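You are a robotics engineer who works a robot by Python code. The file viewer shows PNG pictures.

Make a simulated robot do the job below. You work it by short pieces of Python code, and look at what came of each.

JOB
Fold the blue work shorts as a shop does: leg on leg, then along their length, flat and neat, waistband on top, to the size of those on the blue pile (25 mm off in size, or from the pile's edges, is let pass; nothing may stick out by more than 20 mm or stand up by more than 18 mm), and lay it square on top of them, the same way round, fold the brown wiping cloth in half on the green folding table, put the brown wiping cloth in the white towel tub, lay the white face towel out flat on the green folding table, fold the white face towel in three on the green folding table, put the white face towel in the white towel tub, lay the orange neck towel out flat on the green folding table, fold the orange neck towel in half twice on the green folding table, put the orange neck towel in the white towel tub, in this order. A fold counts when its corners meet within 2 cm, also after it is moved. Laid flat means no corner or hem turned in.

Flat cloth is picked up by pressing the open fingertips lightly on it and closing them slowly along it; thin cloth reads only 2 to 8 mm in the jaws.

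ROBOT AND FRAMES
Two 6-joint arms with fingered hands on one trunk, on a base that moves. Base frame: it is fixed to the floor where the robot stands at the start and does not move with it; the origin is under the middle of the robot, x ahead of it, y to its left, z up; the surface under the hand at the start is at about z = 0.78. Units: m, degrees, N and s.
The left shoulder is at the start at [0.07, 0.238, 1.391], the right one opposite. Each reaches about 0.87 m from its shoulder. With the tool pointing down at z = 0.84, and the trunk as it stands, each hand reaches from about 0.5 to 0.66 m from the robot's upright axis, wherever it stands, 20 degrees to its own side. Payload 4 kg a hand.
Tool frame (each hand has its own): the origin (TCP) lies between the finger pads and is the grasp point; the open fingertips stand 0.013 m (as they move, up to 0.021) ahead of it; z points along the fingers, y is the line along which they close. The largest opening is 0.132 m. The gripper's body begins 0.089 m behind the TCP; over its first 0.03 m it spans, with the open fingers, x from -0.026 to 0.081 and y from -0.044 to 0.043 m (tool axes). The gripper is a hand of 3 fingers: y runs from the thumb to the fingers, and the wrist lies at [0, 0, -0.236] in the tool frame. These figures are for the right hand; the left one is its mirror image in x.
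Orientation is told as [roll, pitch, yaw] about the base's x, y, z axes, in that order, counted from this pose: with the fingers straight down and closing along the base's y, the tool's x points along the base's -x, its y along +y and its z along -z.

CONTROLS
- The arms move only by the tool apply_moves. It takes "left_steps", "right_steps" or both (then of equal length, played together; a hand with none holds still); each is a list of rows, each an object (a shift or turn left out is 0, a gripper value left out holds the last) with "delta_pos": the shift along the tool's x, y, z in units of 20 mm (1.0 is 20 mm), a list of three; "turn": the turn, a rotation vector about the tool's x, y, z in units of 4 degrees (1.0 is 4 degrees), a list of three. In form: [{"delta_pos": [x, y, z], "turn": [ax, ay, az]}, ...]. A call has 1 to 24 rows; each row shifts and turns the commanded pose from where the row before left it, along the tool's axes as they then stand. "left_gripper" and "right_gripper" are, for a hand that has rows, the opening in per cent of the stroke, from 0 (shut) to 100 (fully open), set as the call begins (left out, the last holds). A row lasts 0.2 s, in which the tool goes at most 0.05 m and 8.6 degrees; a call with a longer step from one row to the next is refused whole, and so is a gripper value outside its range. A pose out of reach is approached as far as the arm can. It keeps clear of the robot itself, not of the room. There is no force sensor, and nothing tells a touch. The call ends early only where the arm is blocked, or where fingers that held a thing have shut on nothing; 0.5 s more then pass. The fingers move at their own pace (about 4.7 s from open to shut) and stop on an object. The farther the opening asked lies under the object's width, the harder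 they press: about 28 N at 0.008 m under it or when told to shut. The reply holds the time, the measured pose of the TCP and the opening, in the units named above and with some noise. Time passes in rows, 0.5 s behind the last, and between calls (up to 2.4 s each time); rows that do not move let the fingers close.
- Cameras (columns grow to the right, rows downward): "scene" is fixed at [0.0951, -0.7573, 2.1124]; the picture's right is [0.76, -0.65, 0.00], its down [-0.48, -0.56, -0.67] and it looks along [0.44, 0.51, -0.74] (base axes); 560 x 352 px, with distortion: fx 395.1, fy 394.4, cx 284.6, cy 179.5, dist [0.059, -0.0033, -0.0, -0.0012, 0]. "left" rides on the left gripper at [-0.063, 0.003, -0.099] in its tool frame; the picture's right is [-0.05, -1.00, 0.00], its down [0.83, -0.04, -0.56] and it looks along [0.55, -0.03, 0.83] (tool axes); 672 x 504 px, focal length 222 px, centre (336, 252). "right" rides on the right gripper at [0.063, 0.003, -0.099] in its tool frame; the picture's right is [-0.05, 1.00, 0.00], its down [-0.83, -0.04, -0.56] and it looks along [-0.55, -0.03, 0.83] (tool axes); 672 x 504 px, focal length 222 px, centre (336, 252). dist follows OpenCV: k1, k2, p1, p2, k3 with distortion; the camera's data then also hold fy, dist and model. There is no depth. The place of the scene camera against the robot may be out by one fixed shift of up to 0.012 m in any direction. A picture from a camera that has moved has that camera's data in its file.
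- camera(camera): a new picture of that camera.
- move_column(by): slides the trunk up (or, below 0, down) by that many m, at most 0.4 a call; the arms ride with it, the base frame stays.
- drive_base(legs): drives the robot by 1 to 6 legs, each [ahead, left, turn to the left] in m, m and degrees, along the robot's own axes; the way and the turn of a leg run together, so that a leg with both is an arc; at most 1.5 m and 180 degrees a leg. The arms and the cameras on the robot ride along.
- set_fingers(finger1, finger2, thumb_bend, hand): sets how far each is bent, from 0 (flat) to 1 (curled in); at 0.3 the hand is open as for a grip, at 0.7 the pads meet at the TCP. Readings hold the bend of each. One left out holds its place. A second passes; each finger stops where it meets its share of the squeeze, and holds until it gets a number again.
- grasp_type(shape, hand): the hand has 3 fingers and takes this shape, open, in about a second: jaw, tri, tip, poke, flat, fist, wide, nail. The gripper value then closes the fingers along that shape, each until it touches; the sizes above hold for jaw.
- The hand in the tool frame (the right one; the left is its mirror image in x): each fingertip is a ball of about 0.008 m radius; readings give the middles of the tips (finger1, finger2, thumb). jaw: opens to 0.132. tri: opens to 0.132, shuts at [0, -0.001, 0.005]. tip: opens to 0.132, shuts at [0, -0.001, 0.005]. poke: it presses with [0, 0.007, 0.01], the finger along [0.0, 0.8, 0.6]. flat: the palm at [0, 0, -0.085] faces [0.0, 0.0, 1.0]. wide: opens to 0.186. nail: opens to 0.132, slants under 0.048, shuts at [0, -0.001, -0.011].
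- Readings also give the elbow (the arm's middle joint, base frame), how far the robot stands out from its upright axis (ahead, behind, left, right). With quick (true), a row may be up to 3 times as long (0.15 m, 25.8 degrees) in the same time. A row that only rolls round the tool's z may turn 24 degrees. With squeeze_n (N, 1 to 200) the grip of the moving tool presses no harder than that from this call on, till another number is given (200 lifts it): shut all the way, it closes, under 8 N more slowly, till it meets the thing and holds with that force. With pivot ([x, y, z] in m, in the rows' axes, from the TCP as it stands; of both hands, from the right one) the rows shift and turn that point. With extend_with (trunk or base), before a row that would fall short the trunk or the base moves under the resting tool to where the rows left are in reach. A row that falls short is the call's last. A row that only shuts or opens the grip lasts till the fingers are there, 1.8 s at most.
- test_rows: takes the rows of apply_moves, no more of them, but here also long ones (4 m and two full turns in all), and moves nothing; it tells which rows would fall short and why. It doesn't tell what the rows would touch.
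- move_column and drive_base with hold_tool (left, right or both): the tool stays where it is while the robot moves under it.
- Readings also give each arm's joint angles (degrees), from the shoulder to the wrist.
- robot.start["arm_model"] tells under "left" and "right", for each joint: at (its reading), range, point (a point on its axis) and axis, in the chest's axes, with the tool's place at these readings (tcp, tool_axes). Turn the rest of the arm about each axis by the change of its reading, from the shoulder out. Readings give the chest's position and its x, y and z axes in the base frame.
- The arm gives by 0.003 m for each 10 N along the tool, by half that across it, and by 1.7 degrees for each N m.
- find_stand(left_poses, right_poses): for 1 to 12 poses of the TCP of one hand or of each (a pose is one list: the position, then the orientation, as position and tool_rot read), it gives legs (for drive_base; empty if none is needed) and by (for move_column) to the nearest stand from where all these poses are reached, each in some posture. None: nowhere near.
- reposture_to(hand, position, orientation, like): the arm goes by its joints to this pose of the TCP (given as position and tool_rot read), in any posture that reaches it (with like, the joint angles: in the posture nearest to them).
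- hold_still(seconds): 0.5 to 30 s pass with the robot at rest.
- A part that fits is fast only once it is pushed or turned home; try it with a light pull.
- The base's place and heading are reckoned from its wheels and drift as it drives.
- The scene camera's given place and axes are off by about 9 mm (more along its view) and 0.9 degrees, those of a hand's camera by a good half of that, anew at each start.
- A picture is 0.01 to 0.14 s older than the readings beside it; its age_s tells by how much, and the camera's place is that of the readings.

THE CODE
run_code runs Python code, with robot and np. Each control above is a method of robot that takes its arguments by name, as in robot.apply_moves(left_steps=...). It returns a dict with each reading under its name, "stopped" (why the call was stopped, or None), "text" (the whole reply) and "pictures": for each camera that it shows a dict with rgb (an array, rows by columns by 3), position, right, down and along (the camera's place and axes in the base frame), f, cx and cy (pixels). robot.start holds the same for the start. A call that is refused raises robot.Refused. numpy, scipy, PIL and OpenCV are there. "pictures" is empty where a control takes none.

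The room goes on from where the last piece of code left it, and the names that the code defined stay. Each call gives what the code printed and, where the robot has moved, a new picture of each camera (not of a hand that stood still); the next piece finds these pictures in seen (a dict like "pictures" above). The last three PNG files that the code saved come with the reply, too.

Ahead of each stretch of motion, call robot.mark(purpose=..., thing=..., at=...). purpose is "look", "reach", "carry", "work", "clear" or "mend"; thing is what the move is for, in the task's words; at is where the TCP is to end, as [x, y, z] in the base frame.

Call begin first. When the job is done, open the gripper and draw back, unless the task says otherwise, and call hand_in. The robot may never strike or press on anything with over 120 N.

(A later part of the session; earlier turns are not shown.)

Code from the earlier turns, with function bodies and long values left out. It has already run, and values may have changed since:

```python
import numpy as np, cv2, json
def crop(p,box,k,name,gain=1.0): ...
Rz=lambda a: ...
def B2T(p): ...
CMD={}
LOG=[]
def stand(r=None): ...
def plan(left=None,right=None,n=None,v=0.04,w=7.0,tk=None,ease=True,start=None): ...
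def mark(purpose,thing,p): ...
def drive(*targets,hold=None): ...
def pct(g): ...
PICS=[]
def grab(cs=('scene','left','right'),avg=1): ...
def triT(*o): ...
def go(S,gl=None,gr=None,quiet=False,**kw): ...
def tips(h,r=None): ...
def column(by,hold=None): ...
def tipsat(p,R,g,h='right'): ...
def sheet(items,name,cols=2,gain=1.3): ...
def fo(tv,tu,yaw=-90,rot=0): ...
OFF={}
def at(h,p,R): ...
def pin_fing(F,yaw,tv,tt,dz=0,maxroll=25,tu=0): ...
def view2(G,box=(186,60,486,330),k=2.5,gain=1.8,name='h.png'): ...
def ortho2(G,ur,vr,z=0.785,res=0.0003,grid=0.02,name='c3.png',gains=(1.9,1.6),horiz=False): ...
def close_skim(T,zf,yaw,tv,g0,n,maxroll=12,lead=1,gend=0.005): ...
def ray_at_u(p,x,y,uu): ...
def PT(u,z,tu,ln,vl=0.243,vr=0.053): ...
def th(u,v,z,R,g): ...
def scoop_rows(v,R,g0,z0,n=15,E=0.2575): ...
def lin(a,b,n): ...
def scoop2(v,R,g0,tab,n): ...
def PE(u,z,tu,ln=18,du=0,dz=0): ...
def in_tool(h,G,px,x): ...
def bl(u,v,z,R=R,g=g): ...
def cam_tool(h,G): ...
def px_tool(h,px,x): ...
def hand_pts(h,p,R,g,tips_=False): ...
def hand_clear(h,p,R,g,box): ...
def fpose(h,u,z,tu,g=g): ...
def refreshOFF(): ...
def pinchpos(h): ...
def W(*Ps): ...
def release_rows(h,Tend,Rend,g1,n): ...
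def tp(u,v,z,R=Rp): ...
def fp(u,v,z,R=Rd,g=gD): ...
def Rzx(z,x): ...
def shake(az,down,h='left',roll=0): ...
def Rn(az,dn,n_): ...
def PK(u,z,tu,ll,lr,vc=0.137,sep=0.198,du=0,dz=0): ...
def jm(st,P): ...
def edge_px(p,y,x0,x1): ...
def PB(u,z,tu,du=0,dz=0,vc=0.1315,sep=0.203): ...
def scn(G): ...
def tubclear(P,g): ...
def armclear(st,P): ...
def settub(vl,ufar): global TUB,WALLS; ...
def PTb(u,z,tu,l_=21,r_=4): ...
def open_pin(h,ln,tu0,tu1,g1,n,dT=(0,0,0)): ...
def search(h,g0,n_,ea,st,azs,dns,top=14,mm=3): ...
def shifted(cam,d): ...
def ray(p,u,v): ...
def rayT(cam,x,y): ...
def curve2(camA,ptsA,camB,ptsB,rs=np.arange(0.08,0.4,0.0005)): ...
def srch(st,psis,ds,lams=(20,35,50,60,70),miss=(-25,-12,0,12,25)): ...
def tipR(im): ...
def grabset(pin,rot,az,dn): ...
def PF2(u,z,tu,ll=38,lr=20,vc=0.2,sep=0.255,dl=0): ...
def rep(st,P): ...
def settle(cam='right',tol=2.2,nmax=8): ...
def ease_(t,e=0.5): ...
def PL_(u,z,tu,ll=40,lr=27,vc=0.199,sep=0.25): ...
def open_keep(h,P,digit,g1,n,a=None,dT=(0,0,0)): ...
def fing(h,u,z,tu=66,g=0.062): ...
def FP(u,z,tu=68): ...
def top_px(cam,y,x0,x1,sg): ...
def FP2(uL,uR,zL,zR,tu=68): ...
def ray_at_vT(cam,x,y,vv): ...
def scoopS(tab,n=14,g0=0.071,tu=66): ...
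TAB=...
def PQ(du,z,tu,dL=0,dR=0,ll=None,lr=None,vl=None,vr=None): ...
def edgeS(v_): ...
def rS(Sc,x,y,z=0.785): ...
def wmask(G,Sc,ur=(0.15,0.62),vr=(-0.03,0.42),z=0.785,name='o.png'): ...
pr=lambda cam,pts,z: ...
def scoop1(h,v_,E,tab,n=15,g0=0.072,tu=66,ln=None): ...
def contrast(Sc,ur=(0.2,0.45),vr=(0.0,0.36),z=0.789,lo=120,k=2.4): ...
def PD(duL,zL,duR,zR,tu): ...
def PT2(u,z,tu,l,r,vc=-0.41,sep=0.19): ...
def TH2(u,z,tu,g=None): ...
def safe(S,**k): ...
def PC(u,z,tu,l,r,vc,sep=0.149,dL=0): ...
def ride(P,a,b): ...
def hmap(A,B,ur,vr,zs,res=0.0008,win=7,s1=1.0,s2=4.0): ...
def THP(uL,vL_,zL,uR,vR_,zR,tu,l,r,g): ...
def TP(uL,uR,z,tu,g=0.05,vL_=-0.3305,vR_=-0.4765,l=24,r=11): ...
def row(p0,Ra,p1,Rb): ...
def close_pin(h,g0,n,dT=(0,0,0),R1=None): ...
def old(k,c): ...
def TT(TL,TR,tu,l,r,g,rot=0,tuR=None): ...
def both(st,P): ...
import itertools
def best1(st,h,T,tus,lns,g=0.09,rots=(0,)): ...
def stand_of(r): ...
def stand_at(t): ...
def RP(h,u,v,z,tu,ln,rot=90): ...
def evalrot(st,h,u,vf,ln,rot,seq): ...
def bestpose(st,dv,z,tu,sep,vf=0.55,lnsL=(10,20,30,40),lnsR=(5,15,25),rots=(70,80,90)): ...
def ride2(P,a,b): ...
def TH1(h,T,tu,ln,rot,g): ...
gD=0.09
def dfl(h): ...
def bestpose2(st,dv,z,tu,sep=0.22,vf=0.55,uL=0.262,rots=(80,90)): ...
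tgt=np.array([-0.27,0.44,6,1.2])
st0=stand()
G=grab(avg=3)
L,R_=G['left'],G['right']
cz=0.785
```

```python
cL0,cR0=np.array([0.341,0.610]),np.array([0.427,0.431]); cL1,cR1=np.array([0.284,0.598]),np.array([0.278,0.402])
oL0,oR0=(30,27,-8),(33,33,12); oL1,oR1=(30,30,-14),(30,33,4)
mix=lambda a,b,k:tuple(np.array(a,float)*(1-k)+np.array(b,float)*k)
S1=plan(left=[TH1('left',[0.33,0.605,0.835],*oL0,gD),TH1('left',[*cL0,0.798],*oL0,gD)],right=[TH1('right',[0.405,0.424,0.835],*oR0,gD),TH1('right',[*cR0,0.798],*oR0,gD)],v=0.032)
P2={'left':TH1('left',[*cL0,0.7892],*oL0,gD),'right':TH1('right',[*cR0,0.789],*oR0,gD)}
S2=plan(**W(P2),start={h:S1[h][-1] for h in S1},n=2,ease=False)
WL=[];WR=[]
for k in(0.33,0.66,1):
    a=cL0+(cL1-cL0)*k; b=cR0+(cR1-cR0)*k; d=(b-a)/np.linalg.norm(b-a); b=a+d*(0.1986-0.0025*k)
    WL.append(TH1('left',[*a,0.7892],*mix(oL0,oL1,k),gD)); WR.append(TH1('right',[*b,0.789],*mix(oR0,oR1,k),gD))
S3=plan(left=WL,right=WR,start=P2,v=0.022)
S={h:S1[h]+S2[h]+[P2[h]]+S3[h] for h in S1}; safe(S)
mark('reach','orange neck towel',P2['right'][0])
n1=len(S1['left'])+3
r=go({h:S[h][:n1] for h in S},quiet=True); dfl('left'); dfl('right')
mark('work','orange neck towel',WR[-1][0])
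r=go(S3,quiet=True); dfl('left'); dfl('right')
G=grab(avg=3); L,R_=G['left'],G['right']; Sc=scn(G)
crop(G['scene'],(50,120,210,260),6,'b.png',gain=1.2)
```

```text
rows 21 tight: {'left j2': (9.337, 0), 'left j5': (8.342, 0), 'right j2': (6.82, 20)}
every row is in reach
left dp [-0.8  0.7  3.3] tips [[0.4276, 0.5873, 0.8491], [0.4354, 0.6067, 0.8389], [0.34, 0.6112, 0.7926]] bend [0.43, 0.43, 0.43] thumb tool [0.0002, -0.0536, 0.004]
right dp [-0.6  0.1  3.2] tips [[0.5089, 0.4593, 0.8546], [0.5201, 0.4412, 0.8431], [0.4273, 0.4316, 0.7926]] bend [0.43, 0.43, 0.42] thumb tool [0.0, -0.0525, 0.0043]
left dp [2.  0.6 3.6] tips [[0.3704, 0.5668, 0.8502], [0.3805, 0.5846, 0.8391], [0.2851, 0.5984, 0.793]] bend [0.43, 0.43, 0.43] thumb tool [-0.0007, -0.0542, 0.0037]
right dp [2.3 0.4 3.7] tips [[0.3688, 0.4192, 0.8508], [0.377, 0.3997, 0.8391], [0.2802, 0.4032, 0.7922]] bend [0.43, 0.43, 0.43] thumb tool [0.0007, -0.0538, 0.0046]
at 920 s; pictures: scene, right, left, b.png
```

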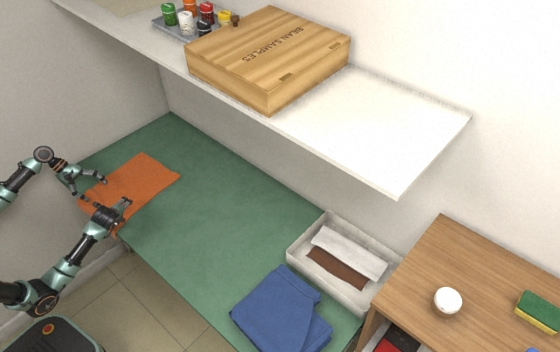

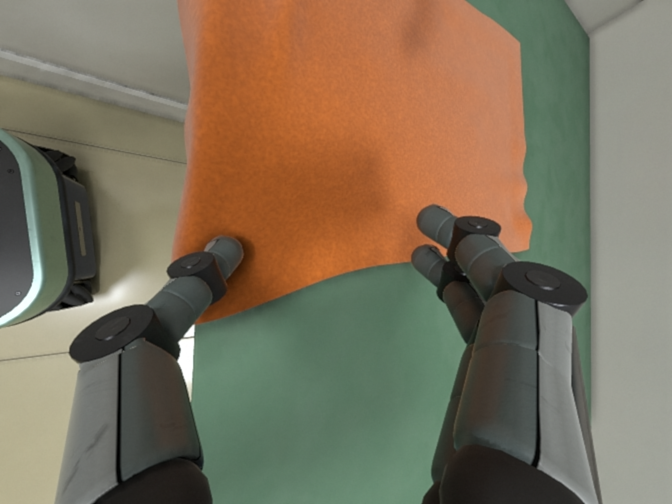

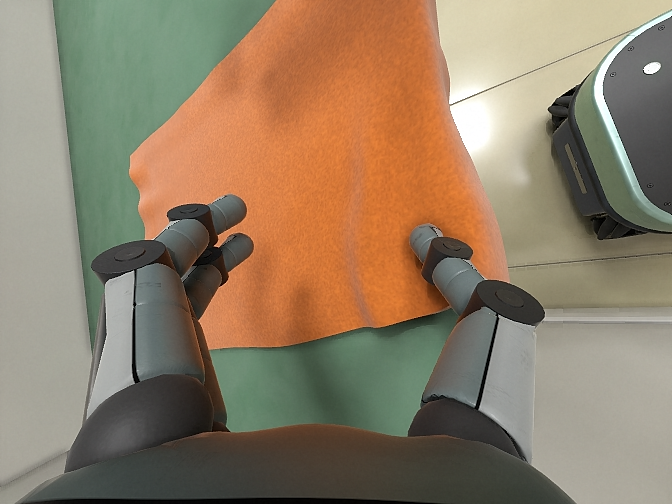

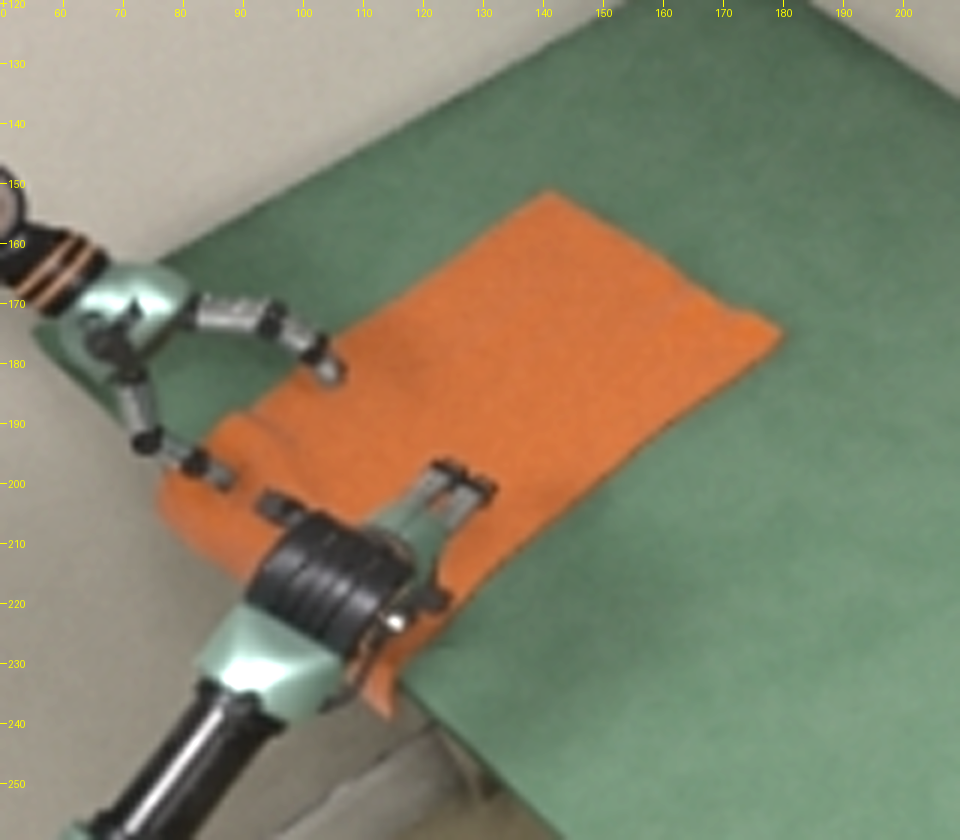

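```python
print(pr(L,[(450,309),(400,322)],0.785),pr(R_,[(196,324),(230,316)],0.785))
EL,ER=0.2705,0.265; LL,LR=35,30; g_=0.074
SLAB=([0.262,-0.6,0.757],[0.95,0.9,0.781])
vL,vR=0.606,0.388
def around(h,E,v0,v1,o0,ln):
    return [TH1(h,[E+0.008,v0,0.806],o0[0]+2,o0[1],o0[2],0.088),TH1(h,[E-0.035,v0*0.6+v1*0.4,0.806],42,(o0[1]+ln)/2,o0[2]*0.6,0.08),TH1(h,[E-0.062,v1,0.77],54,ln,o0[2]*0.2,g_),TH1(h,[E-0.058,v1,0.733],62,ln,0,g_),TH1(h,[E-0.042,v1,0.722],66,ln,0,g_)]
S=plan(left=around('left',EL,0.598,vL,oL1,LL),right=around('right',ER,0.402,vR,oR1,LR),v=0.025); safe(S)
print([round(min(hand_clear(h,*P,0.08,SLAB) for P in S[h]),4) for h in S],[tipsat(*S[h][-1],g_).round(3).tolist() for h in S])
mark('reach','orange neck towel',S['right'][-1][0])
r=go(S,gl=pct(g_),gr=pct(g_))
G=grab(avg=3); L,R_=G['left'],G['right']; Sc=scn(G)
crop(G['scene'],(50,150,170,270),8,'b.png',gain=1.2)
```

```text
[[0.281, 0.641], [0.311, 0.648]] [[0.264, 0.365], [0.28, 0.367]]
rows 10 tight: {'left j2': (10.76, 1), 'right j2': (-0.752, 6), 'left leftwall': (0.03, 5), 'right chest': (0.036, 6)}
every row is in reach
[0.0229, 0.0241] [[[0.272, 0.615, 0.801], [0.26, 0.596, 0.807], [0.229, 0.606, 0.722]], [[0.255, 0.399, 0.806], [0.266, 0.378, 0.801], [0.223, 0.388, 0.722]]]
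left at [0.2438 0.6084 0.7658] off cmd mm [-0.2  0.1  0.9] gap 0.0733 bend [0.48, 0.48, 0.48] q [-9.4, 5.5, 0.0, 98.6, 68.7, -46.0, -57.0]
right at [0.2383 0.3862 0.7654] off cmd mm [0.  0.2 0.4] gap 0.0739 bend [0.48, 0.48, 0.48] q [-21.5, -7.6, 0.0, 109.1, 47.7, -33.2, -48.1]
stand [-0.267  0.439  6.2    1.199] clock 923.2 stopped None
at 923 s; pictures: scene, right, left, b.png
```

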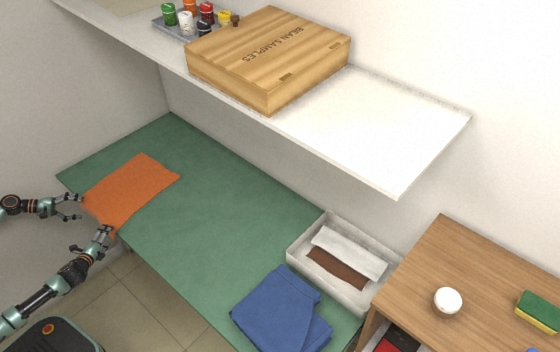

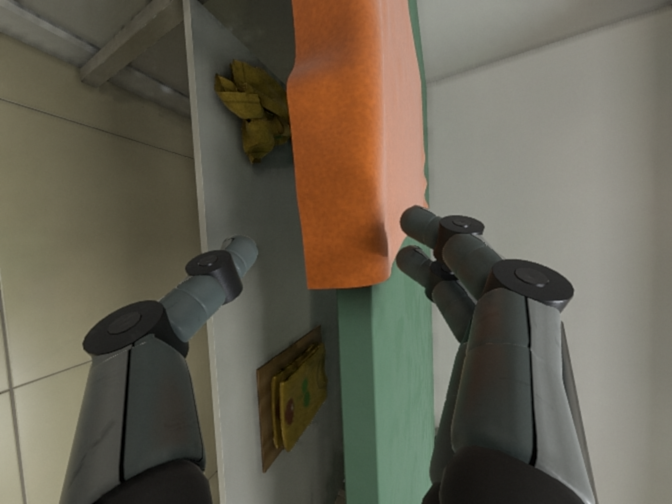

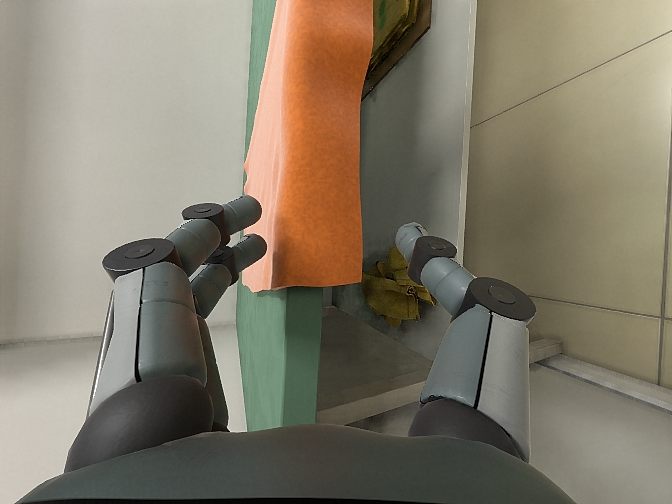

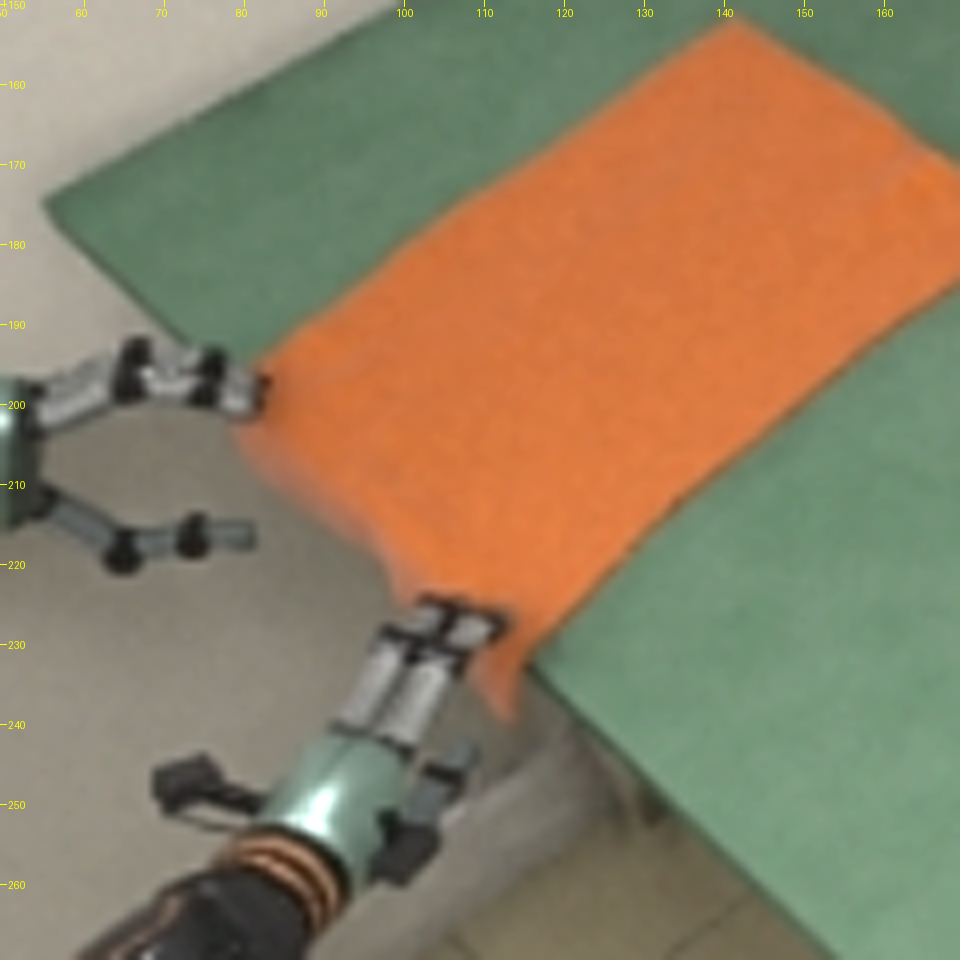

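```python
for vv in(0.63,0.636,0.642): print('L',vv,[ray_at_vT(L,x,y,vv).tolist() for x,y in[(361,281),(322,287),(288,287),(275,288)]])
for vv in(0.356,0.362,0.368): print('R',vv,[ray_at_vT(R_,x,y,vv).tolist() for x,y in[(307,288),(339,288),(372,286),(388,280)]])
print('edge crossing',pr(L,[(288,288),(286,350),(283,420)],0.781),pr(R_,[(372,287),(374,380),(378,490)],0.781))
print(triT((R_,307,288),(Sc,113.3,239.5)))
for h,E,v_ in(('left',EL,vL),('right',ER,vR)):
    tb=np.array(TAB); tb[:,1]-=0.2575+0.0025; print(tb.round(4).tolist())
```

```text
L 0.63 [[0.2288, 0.63, 0.7545], [0.2125, 0.63, 0.782], [0.2144, 0.63, 0.7944], [0.2128, 0.63, 0.7993]]
L 0.636 [[0.2761, 0.636, 0.7242], [0.2516, 0.636, 0.7657], [0.2545, 0.636, 0.7843], [0.2521, 0.636, 0.7916]]
L 0.642 [[0.3234, 0.642, 0.6939], [0.2907, 0.642, 0.7493], [0.2945, 0.642, 0.7742], [0.2913, 0.642, 0.784]]
R 0.356 [[0.2778, 0.356, 0.7218], [0.2832, 0.356, 0.7464], [0.2946, 0.356, 0.7682], [0.3185, 0.356, 0.7746]]
R 0.362 [[0.2552, 0.362, 0.7371], [0.2598, 0.362, 0.7578], [0.2692, 0.362, 0.7761], [0.2893, 0.362, 0.7814]]
R 0.368 [[0.2326, 0.368, 0.7525], [0.2363, 0.368, 0.7692], [0.2439, 0.368, 0.7839], [0.2602, 0.368, 0.7883]]
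edge crossing [[0.267, 0.639], [0.265, 0.674], [0.265, 0.715]] [[0.253, 0.365], [0.249, 0.315], [0.247, 0.252]]
(array([0.2345, 0.3646, 0.7473]), array([0.004, 0.004]))
[[0.074, -0.003, 0.724], [0.062, -0.003, 0.732], [0.05, -0.006, 0.742], [0.04, -0.011, 0.75], [0.03, -0.0155, 0.758], [0.018, -0.0215, 0.766], [0.004, -0.0285, 0.773]]
[[0.074, -0.003, 0.724], [0.062, -0.003, 0.732], [0.05, -0.006, 0.742], [0.04, -0.011, 0.75], [0.03, -0.0155, 0.758], [0.018, -0.0215, 0.766], [0.004, -0.0285, 0.773]]
at 923 s; pictures: none, as the robot has not moved
```

```python
EL,ER=0.2690,0.2625; vL,vR=0.608,0.389
TAB1=np.array([[0.074,-0.003,0.723],[0.062,-0.003,0.731],[0.05,-0.006,0.741],[0.04,-0.011,0.75],[0.03,-0.0155,0.758],[0.018,-0.021,0.767],[0.004,-0.026,0.774]])
Pp={'left':th(EL-0.003,vL,0.722,fo(-LL,66),g_),'right':th(ER-0.003,vR,0.722,fo(LR,66),g_)}
S0=plan(**W(Pp),n=4); safe(S0)
print([tipsat(*Pp[h],g_).round(3).tolist() for h in Pp])
S={'left':scoop1('left',vL,EL,TAB1,g0=0.074),'right':scoop1('right',vR,ER,TAB1,g0=0.074)}
print([round(min(hand_clear(h,*P,max(0.004,0.074-0.0056*(i+0.5)),SLAB) for i,P in enumerate(S[h])),4) for h in S],[round(min(tipsat(*P,max(0.004,0.074-0.0056*(i+0.5)))[:2,2].min() for i,P in enumerate(S[h])),4) for h in S])
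safe({h:S0[h]+S[h] for h in S})
mark('reach','orange neck towel',S['right'][-1][0])
r=go(S0,quiet=True)
r=go(S,gl=0,gr=0); refreshOFF(); print(tips('left'),tips('right'))
G=grab(avg=3); L,R_=G['left'],G['right']; Sc=scn(G)
sheet([cv2.resize(L['rgb'][140:340,226:446],None,fx=3,fy=3,interpolation=cv2.INTER_CUBIC),cv2.resize(R_['rgb'][140:340,226:446],None,fx=3,fy=3,interpolation=cv2.INTER_CUBIC)],'a.png',gain=1.2)
```

```text
rows 4 tight: {'left leftwall': (0.034, 3), 'right j2': (1.418, 0)}
every row is in reach
[[[0.31, 0.617, 0.801], [0.297, 0.598, 0.807], [0.266, 0.608, 0.722]], [[0.291, 0.4, 0.806], [0.302, 0.379, 0.801], [0.26, 0.389, 0.722]]]
[0.0081, 0.0141] [np.float64(0.7891), np.float64(0.7895)]
rows 19 tight: {'left leftwall': (0.034, 18), 'right j2': (0.145, 16)}
every row is in reach
left at [0.2437 0.6102 0.7853] off cmd mm [-0.5 -0.1  0.4] gap 0.0 bend [0.7, 0.71, 0.7] q [-9.6, 6.3, 0.0, 102.3, 66.5, -47.1, -52.6]
right at [0.2376 0.3871 0.7849] off cmd mm [-0.   0.1 -0.1] gap 0.0 bend [0.71, 0.69, 0.7] q [-22.0, -8.6, 0.0, 113.0, 43.8, -35.8, -44.5]
stand [-0.267  0.439  6.2    1.199] clock 928.0 stopped None
[[0.245  0.5957 0.79  ]
 [0.2562 0.6161 0.7845]
 [0.2441 0.6072 0.7755]] [[0.2397 0.4005 0.7914]
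 [0.2519 0.3803 0.7878]
 [0.2378 0.3904 0.774 ]]
at 928 s; pictures: scene, right, left, a.png
```

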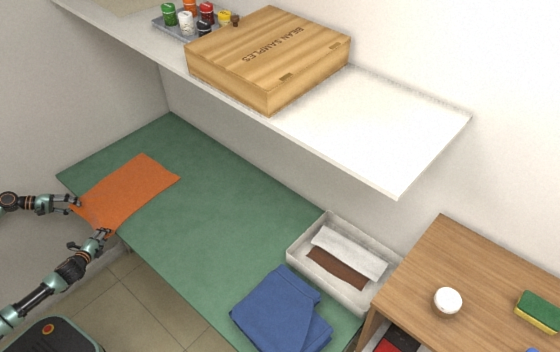

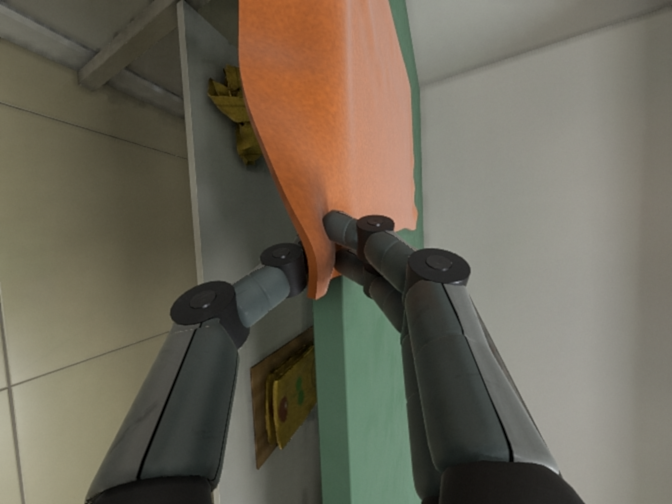

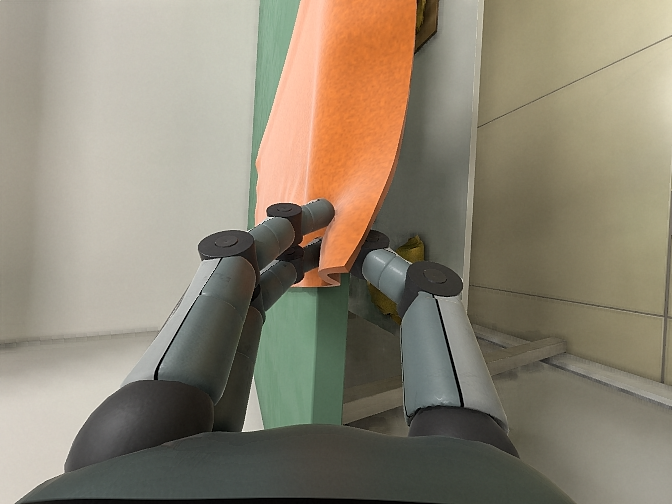

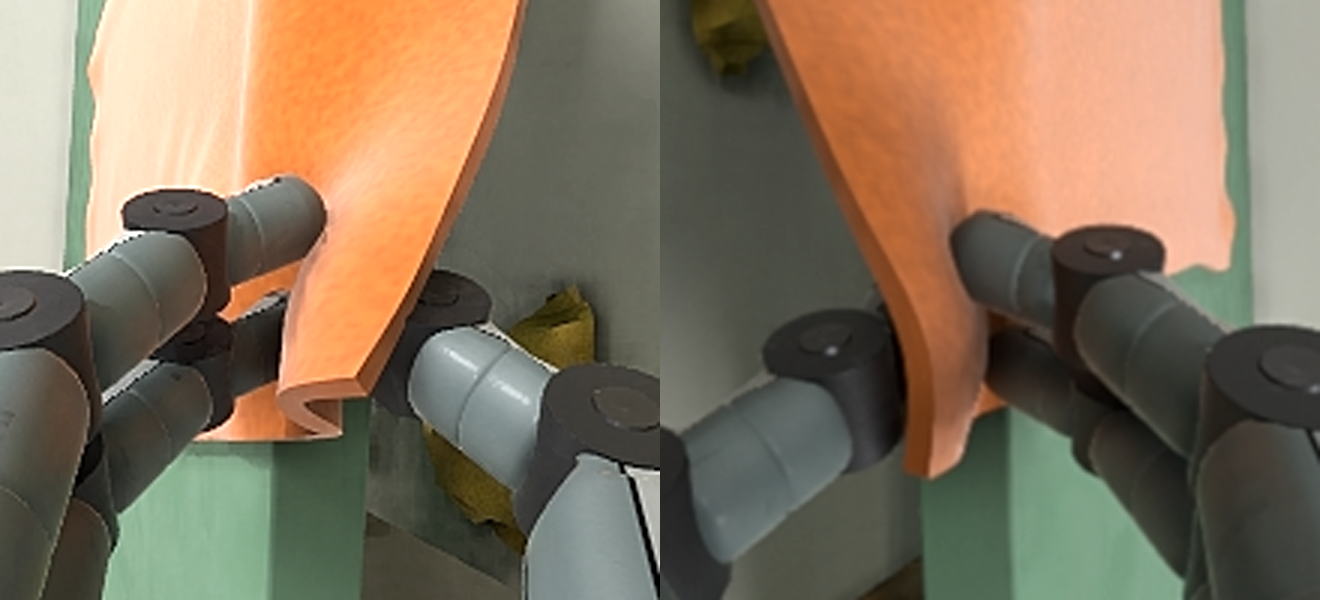

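```python
def PR(dv,z,tu,l,r,rotL,rotR,uL=0.262,sep=0.222,vf=0.55,dvL=0,dzL=0):
    return {'left':at('left',[uL,vf+dv+dvL,z+dzL],fo(-l,tu,rot=rotL)),'right':at('right',[uL+sep,vf+dv,z],fo(r,tu,rot=rotR))}
def sc_(o): return -1 if o is None else min(o[0]/300,o[2])
out=[]
for hd,dvb,tz,ride_ in itertools.product((58,63,68),(-0.72,-0.75,-0.78),(1.2,1.25,1.3),(0.14,0.17)):
    st=np.array([0.145,0.55+dvb,hd,tz]); st2=st+[0,ride_,0,0]
    M=max((both(st,PR(-0.25,0.92,tu,38,30,78,80)) for tu in(15,25)),key=sc_)
    E_=max((both(st2,PR(-0.042,0.803,0,37,r_,85,85)) for r_ in(24,30)),key=sc_)
    H_=both(st,PR(0,1.19,45,38,30,80,80))
    out.append((round(min(sc_(M),sc_(E_),sc_(H_)),3),[hd,dvb,tz,ride_],M,E_,H_))
out.sort(key=lambda x:-x[0]); print(*out[:12],sep='\n')
```

```text
(0.016, [63, -0.72, 1.25, 0.17], (8.2, 'lchest', 0.095), (11.0, 'rtable', 0.139), (4.9, 'rshelf', 0.071))
(0.005, [68, -0.72, 1.3, 0.17], (1.5, 'lchest', 0.12), (7.4, 'rtable', 0.139), (17.5, 'rshelf', 0.071))
(0.001, [68, -0.72, 1.25, 0.14], (0.4, 'lchest', 0.127), (9.1, 'rtable', 0.139), (17.1, 'rshelf', 0.071))
(0.001, [68, -0.72, 1.25, 0.17], (0.4, 'lchest', 0.127), (7.1, 'rtable', 0.139), (17.1, 'rshelf', 0.071))
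(-0.002, [68, -0.72, 1.2, 0.14], (-0.6, 'rtable', 0.101), (9.1, 'rtable', 0.139), (13.0, 'rshelf', 0.071))
(-0.002, [68, -0.72, 1.2, 0.17], (-0.6, 'rtable', 0.101), (6.8, 'rtable', 0.139), (13.0, 'rshelf', 0.071))
(-1, [58, -0.72, 1.2, 0.14], (4.2, 'rtable', 0.103), None, None)
(-1, [58, -0.72, 1.2, 0.17], (4.2, 'rtable', 0.103), (6.9, 'rtable', 0.139), None)
(-1, [58, -0.72, 1.25, 0.14], (4.9, 'lchest', 0.138), None, None)
(-1, [58, -0.72, 1.25, 0.17], (4.9, 'lchest', 0.138), None, None)
(-1, [58, -0.72, 1.3, 0.14], (4.7, 'lchest', 0.13), None, None)
(-1, [58, -0.72, 1.3, 0.17], (4.7, 'lchest', 0.13), None, None)
at 928 s; pictures: none, as the robot has not moved
```

```python
out=[]
for ub,hd,dvb,tz in itertools.product((0.135,0.15),(61,63,65),(-0.72,-0.735),(1.22,1.25,1.28)):
    st=np.array([ub,0.55+dvb,hd,tz]); st2=st+[0,0.16,0,0]
    M=max((both(st,PR(-0.265,0.89,tu,39,31,78,80)) for tu in(12,20)),key=sc_)
    E_=max((both(st2,PR(-0.042,0.803,0,37,r_,85,85)) for r_ in(24,28)),key=sc_)
    H_=both(st,PR(-0.01,1.19,48,37,28,80,80))
    out.append((round(min(sc_(M),sc_(E_),sc_(H_)),3),[ub,hd,dvb,tz],M,E_,H_))
out.sort(key=lambda x:-x[0]); print(*out[:6],sep='\n')
print(pinchpos('left'),pinchpos('right'))
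def PU(u,z,tu,l,r,vc,sep=0.222,rot=0):
    d=Rz(rot)@[0,sep/2,0]; c=np.array([u,vc,z]); return {'left':at('left',c+d,fo(-l,tu,rot=rot)),'right':at('right',c-d,fo(r,tu,rot=rot))}
Ws=[PU(0.243,0.80,64,35,30,0.499,0.220),PU(0.275,0.88,58,35,30,0.50),PU(0.35,1.03,52,34,30,0.505,rot=2),PU(0.435,1.165,48,33,30,0.51,rot=5)]
for P in Ws: print(both(stand(),P),rep(stand(),P))
```

```text
(0.031, [0.15, 63, -0.72, 1.25], (9.9, 'lchest', 0.094), (9.3, 'rtable', 0.139), (11.6, 'rshelf', 0.076))
(0.026, [0.15, 65, -0.735, 1.22], (7.9, 'rtable', 0.101), (12.1, 'rtable', 0.139), (13.3, 'rshelf', 0.076))
(0.024, [0.135, 61, -0.72, 1.22], (7.5, 'lchest', 0.097), (7.3, 'rtable', 0.139), (9.2, 'rshelf', 0.076))
(0.024, [0.15, 63, -0.72, 1.22], (7.3, 'rtable', 0.098), (11.7, 'rtable', 0.133), (12.2, 'rshelf', 0.076))
(0.023, [0.15, 61, -0.72, 1.22], (6.9, 'rtable', 0.103), (9.1, 'rtable', 0.139), (10.3, 'rshelf', 0.076))
(0.023, [0.15, 63, -0.735, 1.22], (8.4, 'rtable', 0.105), (6.8, 'rtable', 0.139), (8.4, 'rshelf', 0.076))
[0.2473 0.6065 0.7814] [0.2418 0.3904 0.7818]
(-0.3, 'lleftwall', 0.032) l:[-9, 8, 106, 63, -50, -45] m17 r:[-21, -9, 116, 38, -41, -37] m0
(-0.5, 'lleftwall', 0.03) l:[1, 8, 113, 51, -65, -23] m17 r:[-9, -10, 125, 24, -62, -18] m0
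(5.9, 'lleftwall', 0.034) l:[29, 5, 109, 42, -88, -3] m17 r:[25, -5, 119, 22, -92, 1] m5
(16.2, 'lleftwall', 0.041) l:[59, 1, 87, 35, -97, 4] m18 r:[57, -1, 91, 29, -99, 6] m16
at 928 s; pictures: none, as the robot has not moved
```

```python
Ws=[PU(0.248,0.802,64,35,32,0.497,0.220),PU(0.295,0.88,58,34,33,0.497),PU(0.365,1.02,52,33,31,0.50,rot=2),PU(0.435,1.16,48,33,30,0.505,rot=5)]
S=plan(**W(*Ws),v=0.035); safe(S)
mark('carry','orange neck towel',[0.37,0.54,1.19])
r=go(S,quiet=True)
r=column(0.05)
settle('right')
G=grab(avg=2); L,R_=G['left'],G['right']; Sc=scn(G)
crop(G['scene'],(40,60,220,240),5,'b.png',gain=1.2)
```

```text
rows 18 tight: {'left leftwall': (0.034, 1), 'right j2': (1.223, 0)}
every row is in reach
left at [0.4218 0.6191 1.2153] off cmd mm [0. 0. 0.] gap 0.0 bend [0.71, 0.72, 0.7] q [57.2, -0.3, 0.0, 89.8, 34.1, -97.6, 4.3]
right at [0.4421 0.3911 1.2136] off cmd mm [0. 0. 0.] gap 0.0 bend [0.71, 0.69, 0.7] q [56.0, 0.3, 0.0, 93.7, 29.7, -99.5, 6.5]
stand [-0.263  0.439  6.2    1.249] clock 934.1 stopped None
moved px 1089; moved px 1555; moved px 0;
at 937 s; pictures: scene, right, left, b.png
```

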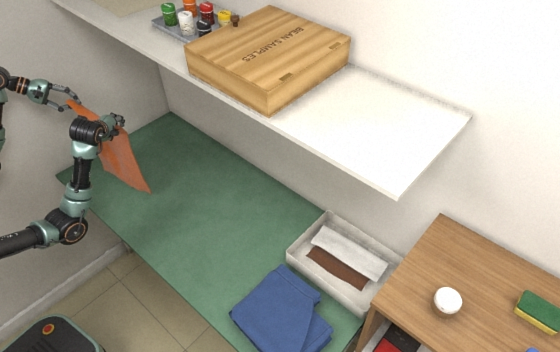

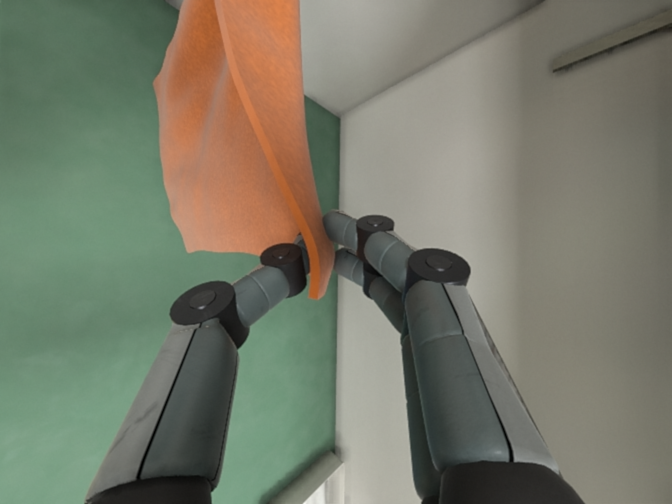

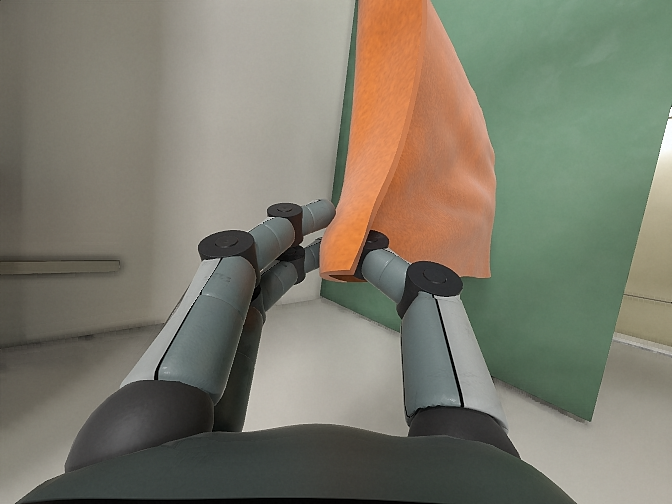

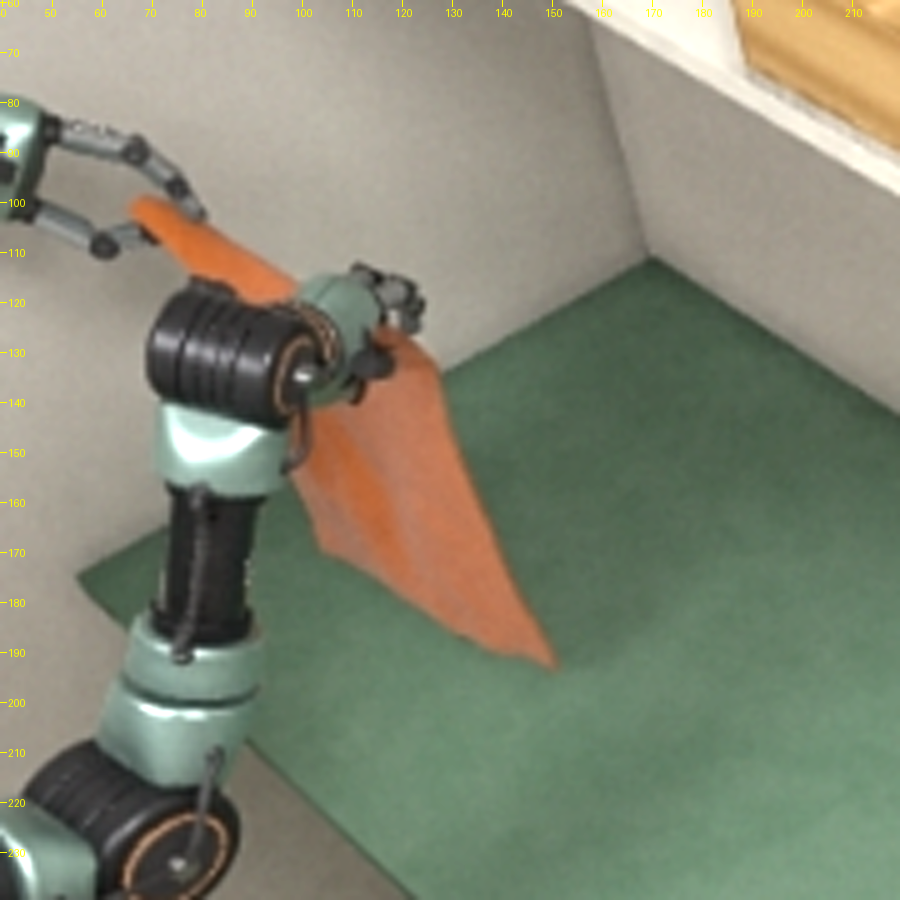

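```python
tgt=np.array([0.143,-0.17,63,1.25]); st0=stand()
def arc_st(a,b,k):
    d=b[2]-a[2]; A=np.eye(2)-Rz(d)[:2,:2]; c=np.linalg.solve(A,b[:2]-Rz(d)[:2,:2]@a[:2])
    return np.r_[c+Rz(d*k)[:2,:2]@(a[:2]-c),a[2]+d*k,a[3]]
for k in(0.25,0.5,0.75,1):
    st=arc_st(st0,tgt,k); P=ride2({h:CMD[h] for h in CMD},st0,st); print(st.round(3),both(st,P),[P[h][0].round(3).tolist() for h in P])
r=drive(tgt[:3])
settle('right')
G=grab(avg=2); L,R_=G['left'],G['right']; Sc=scn(G)
```

```text
[-0.222  0.253 20.4    1.249] (16.2, 'lleftwall', 0.111) [[0.398, 0.596, 1.215], [0.473, 0.38, 1.214]]
[-0.137  0.083 34.6    1.249] (16.2, 'rshelf', 0.094) [[0.38, 0.567, 1.215], [0.506, 0.376, 1.214]]
[-0.013 -0.061 48.8    1.249] (16.2, 'rshelf', 0.061) [[0.37, 0.535, 1.215], [0.539, 0.381, 1.214]]
[ 0.143 -0.17  63.     1.249] (16.2, 'rshelf', 0.06) [[0.368, 0.502, 1.215], [0.57, 0.394, 1.214]]
legs [[-0.012, -0.763, 56.8]] took 7.5
left at [0.3721 0.5045 1.2156] off cmd mm [0. 0. 0.] gap 0.0 bend [0.71, 0.72, 0.7] q [57.2, -0.2, 0.0, 89.9, 34.1, -97.6, 4.3]
right at [0.5696 0.3883 1.2144] off cmd mm [0. 0. 0.] gap 0.0 bend [0.71, 0.69, 0.7] q [56.1, 0.3, 0.0, 93.7, 29.7, -99.5, 6.6]
stand [ 0.119 -0.157 60.7    1.249] clock 941.6 stopped None
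['cut short: leg 1']
moved px 341; moved px 0;
at 942 s; pictures: scene, right, left
```

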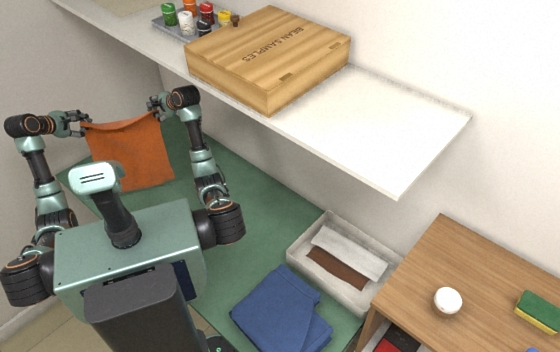

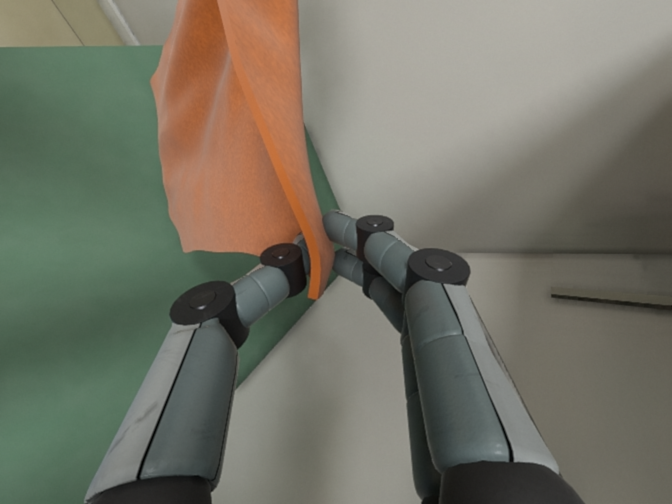

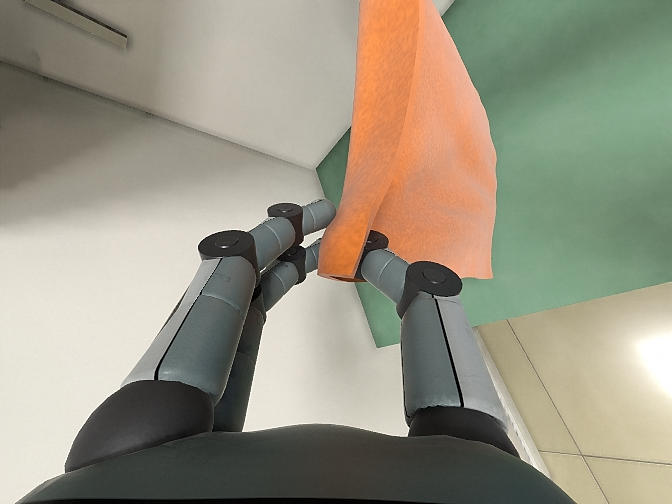

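```python
print(r['text']); print(r['stopped'])
print('edge L',pr(L,[(378,347),(480,326),(600,299),(670,283)],0.781),'corner',pr(L,[(316,170)],0.781))
print('edge R',pr(R_,[(5,47),(80,46),(155,46)],0.781))
Gs=grab(('scene',),avg=4); crop(Gs['scene'],(80,230,400,352),4,'a.png',gain=1.5)
# lower shelf and legs, from the low pictures
k=[i for i,(t,o) in enumerate(PICS) if abs(t-923.2)<0.3][0]; Lq,Rq=old(k,'left'),old(k,'right')
print(B2T(Lq['position']),B2T(Rq['position']))
for z in(0.15,0.2,0.25,0.3): print(z,pr(Lq,[(475,5),(467,130),(463,250)],z),pr(Rq,[(186,5),(200,200),(217,480)],z))
print('leg foot',pr(Lq,[(560,348)],0),pr(Rq,[(85,75)],0))
```

```text
clock: 941.6
left_position: [0.3031, 0.5488, 1.2156]
left_tool_rot: [53.2, -21.4, -49.0]
left_finger_gap: 0.0
left_shape: jaw
left_bend: [0.71, 0.72, 0.7]
left_fingertips: [[-0.012, 0.0051, 0.007], [0.0122, 0.0036, 0.0055], [0.0001, -0.008, 0.0049]]
left_joint angles: [57.2, -0.2, 0.0, 89.9, 34.1, -97.6, 4.3]
left_elbow: [0.052, 0.276, 1.101]
right_position: [0.514, 0.4593, 1.2144]
right_tool_rot: [52.2, 19.6, -0.1]
right_finger_gap: 0.0
right_shape: jaw
right_bend: [0.71, 0.69, 0.7]
right_fingertips: [[0.0115, 0.0056, 0.0051], [-0.0117, 0.0082, 0.0066], [0.0, -0.0093, 0.0054]]
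right_joint angles: [56.1, 0.3, 0.0, 93.7, 29.7, -99.5, 6.6]
right_elbow: [0.493, 0.096, 1.096]
trunk travel left (down, up): [-0.695, 0.245]
robot x, y, heading: [0.1377, -0.1379, 68.2]
stands out: [0.73, 0.27, 0.29, 0.29]
chest position: [0.1398, -0.1372, 1.2492]
chest axes: [[0.3727, 0.928, -0.0036], [-0.928, 0.3727, -0.0008], [0.0006, 0.0037, 1.0]]
cut short: leg 1
None
edge L [[0.273, 0.87], [0.261, 0.601], [0.257, 0.43], [0.255, 0.364]] corner [[0.913, 0.858]]
edge R [[0.257, 0.406], [0.259, 0.484], [0.262, 0.59]]
[0.135366   0.61815088 0.81434651] [0.1371484  0.39331279 0.81725434]
0.15 [[0.577, -0.191], [0.589, 0.201], [0.59, 0.582]] [[0.59, 1.098], [0.577, 0.53], [0.546, -0.355]]
0.2 [[0.543, -0.13], [0.555, 0.232], [0.555, 0.585]] [[0.556, 1.045], [0.544, 0.52], [0.516, -0.299]]
0.25 [[0.51, -0.07], [0.521, 0.264], [0.521, 0.588]] [[0.522, 0.992], [0.511, 0.51], [0.485, -0.243]]
0.3 [[0.477, -0.009], [0.487, 0.295], [0.487, 0.59]] [[0.488, 0.94], [0.478, 0.499], [0.454, -0.187]]
leg foot [[0.409, 0.839]] [[0.404, 0.843]]
at 942 s; pictures: a.png
```

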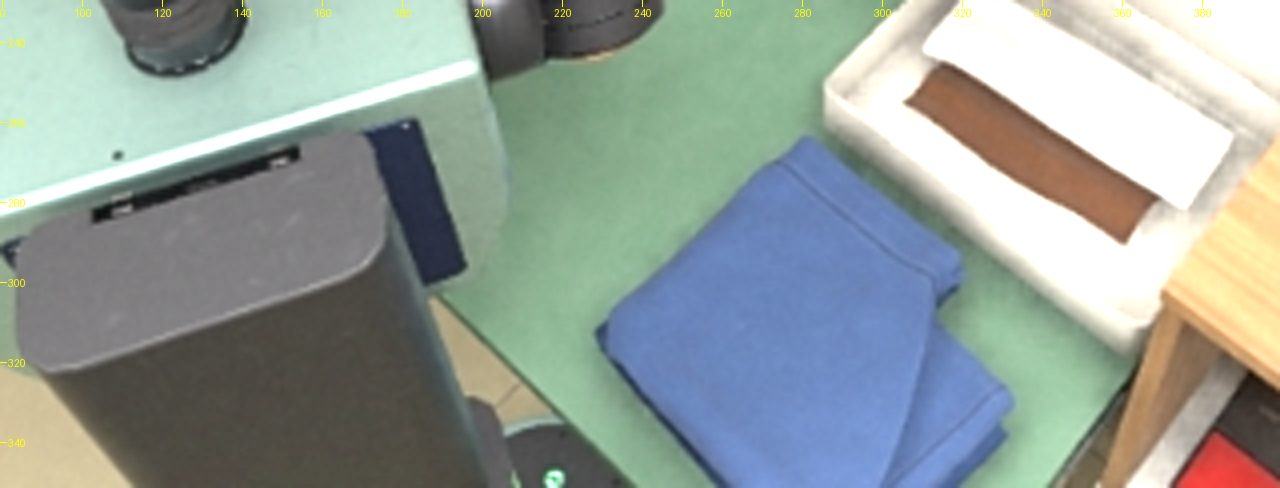

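```python
print([(round(x['clock']),l) for x in LOG for l in x['text'].split('\n') if 'cut short' in l or 'bump' in l])
Ef=lambda v:0.2567+0.024*(v-0.4)
vf=0.555; SEP=0.223; OV=0.006
def PR(dv,z,tu,l,r,rotL,rotR,dvL=0,dzL=0,duL=0,duR=0,sep=None):
    v_=vf+dv; uL=Ef(v_)-OV; sep=SEP if sep is None else sep
    return {'left':at('left',[uL+duL,v_+dvL,z+dzL],fo(-l,tu,rot=rotL)),'right':at('right',[uL+sep+duR,v_-0.024*sep,z],fo(r,tu,rot=rotR))}
st=stand(); st2=st+[0.002,0.16,0,0]
for nm,s_,P in [('H',st,PR(-0.01,1.20,48,37,28,80,80)),('H2',st,PR(-0.05,1.11,45,38,29,80,80)),('H3',st,PR(-0.15,1.0,35,39,30,79,80)),('M',st,PR(-0.265,0.89,20,39,31,78,80)),('M',st,PR(-0.265,0.89,14,39,31,78,80)),
   ('A',st2,PR(-0.07,0.86,10,38,28,83,83)),('E',st2,PR(-0.042,0.803,0,37,26,85,85)),('E',st2,PR(-0.042,0.803,0,37,26,88,88)),('E',st2,PR(-0.042,0.803,-8,37,24,85,85)),('E',st2+[0,0.02,0,0],PR(-0.042,0.803,-8,37,28,86,86))]:
    print(nm,both(s_,P),rep(s_,P))
```

```text
[(942, 'cut short: leg 1')]
H (12.2, 'rshelf', 0.066) l:[48, 17, 103, 39, -94, 20] m20 r:[79, -11, 40, 34, -78, -17] m12
H2 (10.5, 'rshelf', 0.149) l:[33, 17, 112, 39, -89, 21] m26 r:[61, -10, 59, 33, -84, -17] m10
H3 (9.3, 'lchest', 0.172) l:[12, 12, 124, 37, -88, 24] m20 r:[41, -7, 80, 33, -96, -14] m9
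M (8.5, 'lchest', 0.084) l:[-6, -1, 128, 30, -91, 19] m8 r:[26, -1, 90, 36, -105, -12] m10
M (6.0, 'lchest', 0.104) l:[-3, 1, 125, 34, -95, 24] m10 r:[29, -2, 85, 34, -109, -9] m6
A (9.7, 'lchest', 0.133) l:[1, 3, 116, 34, -91, 28] m12 r:[37, -5, 68, 26, -104, -15] m9
E (2.6, 'rtable', 0.136) l:[7, 6, 99, 39, -89, 30] m15 r:[59, -7, 18, 21, -87, -21] m4
E None l:[6, 6, 100, 38, -87, 32] m15 r:X
E None l:[12, 7, 93, 44, -93, 33] m16 r:X
E None l:[8, 6, 97, 42, -93, 35] m15 r:X
at 942 s; pictures: none, as the robot has not moved
```

```python
for dv,z,tu,l,r_ in [(-0.275,0.88,18,39,30),(-0.285,0.87,16,40,30),(-0.275,0.88,18,40,27)]:
    P=PR(dv,z,tu,l,r_,78,80); print('M',dv,z,both(st,P),rep(st,P))
for rd in(0.18,0.195,0.21):
    for tz in(1.249,1.21):
        s_=st+[0.003,rd,0,0]; s_[3]=tz
        for tu,r_,rot in((0,26,87),(0,20,87),(-8,24,87)):
            P=PR(-0.042,0.803,tu,36,r_,rot,rot); print(rd,tz,(tu,r_,rot),both(s_,P),rep(s_,P))
```

```text
M -0.275 0.88 (7.4, 'lchest', 0.078) l:[-8, -2, 127, 30, -91, 19] m7 r:[25, -1, 91, 34, -106, -11] m9
M -0.285 0.87 (7.7, 'lchest', 0.075) l:[-9, -2, 127, 32, -90, 19] m7 r:[24, -1, 90, 34, -107, -11] m8
M -0.275 0.88 (8.0, 'lchest', 0.08) l:[-8, -1, 127, 32, -90, 19] m8 r:[24, -3, 92, 30, -107, -11] m8
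0.18 1.249 (0, 26, 87) (11.3, 'rtable', 0.136) l:[4, 4, 104, 35, -89, 32] m13 r:[50, -7, 36, 20, -96, -20] m11
0.18 1.249 (0, 20, 87) (8.1, 'rtable', 0.143) l:[4, 4, 104, 35, -89, 32] m13 r:[47, -9, 44, 13, -97, -18] m8
0.18 1.249 (-8, 24, 87) None l:[8, 6, 98, 41, -93, 36] m15 r:X
0.18 1.21 (0, 26, 87) (10.7, 'rtable', 0.136) l:[6, 4, 109, 36, -95, 36] m13 r:[49, -7, 45, 20, -103, -17] m10
0.18 1.21 (0, 20, 87) (7.5, 'rtable', 0.143) l:[6, 4, 109, 36, -95, 36] m13 r:[47, -10, 51, 13, -104, -16] m7
0.18 1.21 (-8, 24, 87) (5.7, 'rtable', 0.137) l:[10, 6, 103, 42, -99, 40] m15 r:[61, -9, 23, 16, -99, -16] m9
0.195 1.249 (0, 26, 87) (10.5, 'rtable', 0.136) l:[1, 2, 106, 34, -90, 32] m11 r:[45, -7, 45, 20, -100, -19] m10
0.195 1.249 (0, 20, 87) (7.3, 'rtable', 0.143) l:[1, 2, 106, 34, -90, 32] m11 r:[43, -9, 51, 12, -101, -18] m7
0.195 1.249 (-8, 24, 87) (6.1, 'rtable', 0.137) l:[6, 4, 101, 40, -94, 36] m14 r:[57, -8, 24, 16, -96, -18] m10
0.195 1.21 (0, 26, 87) (8.4, 'rtable', 0.136) l:[3, 2, 111, 34, -96, 36] m12 r:[45, -7, 53, 20, -107, -17] m8
0.195 1.21 (0, 20, 87) (6.9, 'rtable', 0.143) l:[3, 2, 111, 34, -96, 36] m12 r:[43, -10, 57, 12, -107, -16] m6
0.195 1.21 (-8, 24, 87) (9.0, 'rtable', 0.137) l:[7, 5, 106, 41, -99, 41] m14 r:[53, -8, 37, 16, -106, -15] m9
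0.21 1.249 (0, 26, 87) (9.9, 'lchest', 0.131) l:[-1, 1, 109, 32, -90, 32] m10 r:[41, -6, 52, 20, -103, -19] m9
0.21 1.249 (0, 20, 87) (6.7, 'lchest', 0.131) l:[-1, 1, 109, 32, -90, 32] m10 r:[39, -9, 57, 12, -104, -18] m6
0.21 1.249 (-8, 24, 87) (10.6, 'rtable', 0.137) l:[3, 3, 104, 38, -94, 37] m12 r:[49, -8, 38, 15, -103, -17] m10
0.21 1.21 (0, 26, 87) (5.6, 'lchest', 0.131) l:[1, 1, 114, 33, -96, 36] m10 r:[41, -6, 59, 20, -109, -16] m5
0.21 1.21 (0, 20, 87) (5.1, 'lchest', 0.131) l:[1, 1, 114, 33, -96, 36] m10 r:[40, -9, 63, 12, -110, -16] m5
0.21 1.21 (-8, 24, 87) (4.9, 'rtable', 0.137) l:[5, 3, 109, 39, -100, 41] m13 r:[48, -8, 46, 16, -110, -14] m4
at 942 s; pictures: none, as the robot has not moved
```

```python
PH=PR(-0.005,1.203,48,37,28,81,81)
c0=(pinchpos('left')+pinchpos('right'))/2; c1=np.array([Ef(0.55)-OV+SEP/2,0.547,1.203])
Pm=PU(*(0.5*(c0+c1))[[0,2]],48,35,29,(0.5*(c0+c1))[1],rot=74.3)
Pm={h:(Pm[h][0],Rz(-4)@Pm[h][1]) for h in Pm}
S=plan(**W(Pm,PH),v=0.014); safe(S)
seps=[np.linalg.norm((S['left'][i][0]+S['left'][i][1]@OFF['left'])-(S['right'][i][0]+S['right'][i][1]@OFF['right'])) for i in range(len(S['left']))]; print(np.round(seps,3))
mark('carry','orange neck towel',PH['left'][0])
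r=go(S); settle('right')
G=grab(avg=2); L,R_=G['left'],G['right']; Sc=scn(G)
```

```text
rows 18 tight: {}
every row is in reach
[0.222 0.221 0.221 0.22  0.22  0.219 0.219 0.219 0.219 0.219 0.219 0.22  0.22  0.221 0.222 0.222 0.223 0.223]
left at [0.2511 0.5476 1.2078] off cmd mm [ 1.  -0.9  0. ] gap 0.0 bend [0.71, 0.72, 0.7] q [49.1, 16.5, 0.0, 103.6, 37.6, -95.1, 20.6]
right at [0.48   0.5394 1.2064] off cmd mm [ 0.1 -1.7 -0.9] gap 0.0 bend [0.71, 0.69, 0.7] q [80.3, -10.5, 0.0, 37.9, 34.9, -77.8, -18.1]
stand [ 0.12  -0.157 60.7    1.249] clock 946.9 stopped None
moved px 5;
at 948 s; pictures: scene, right, left
```

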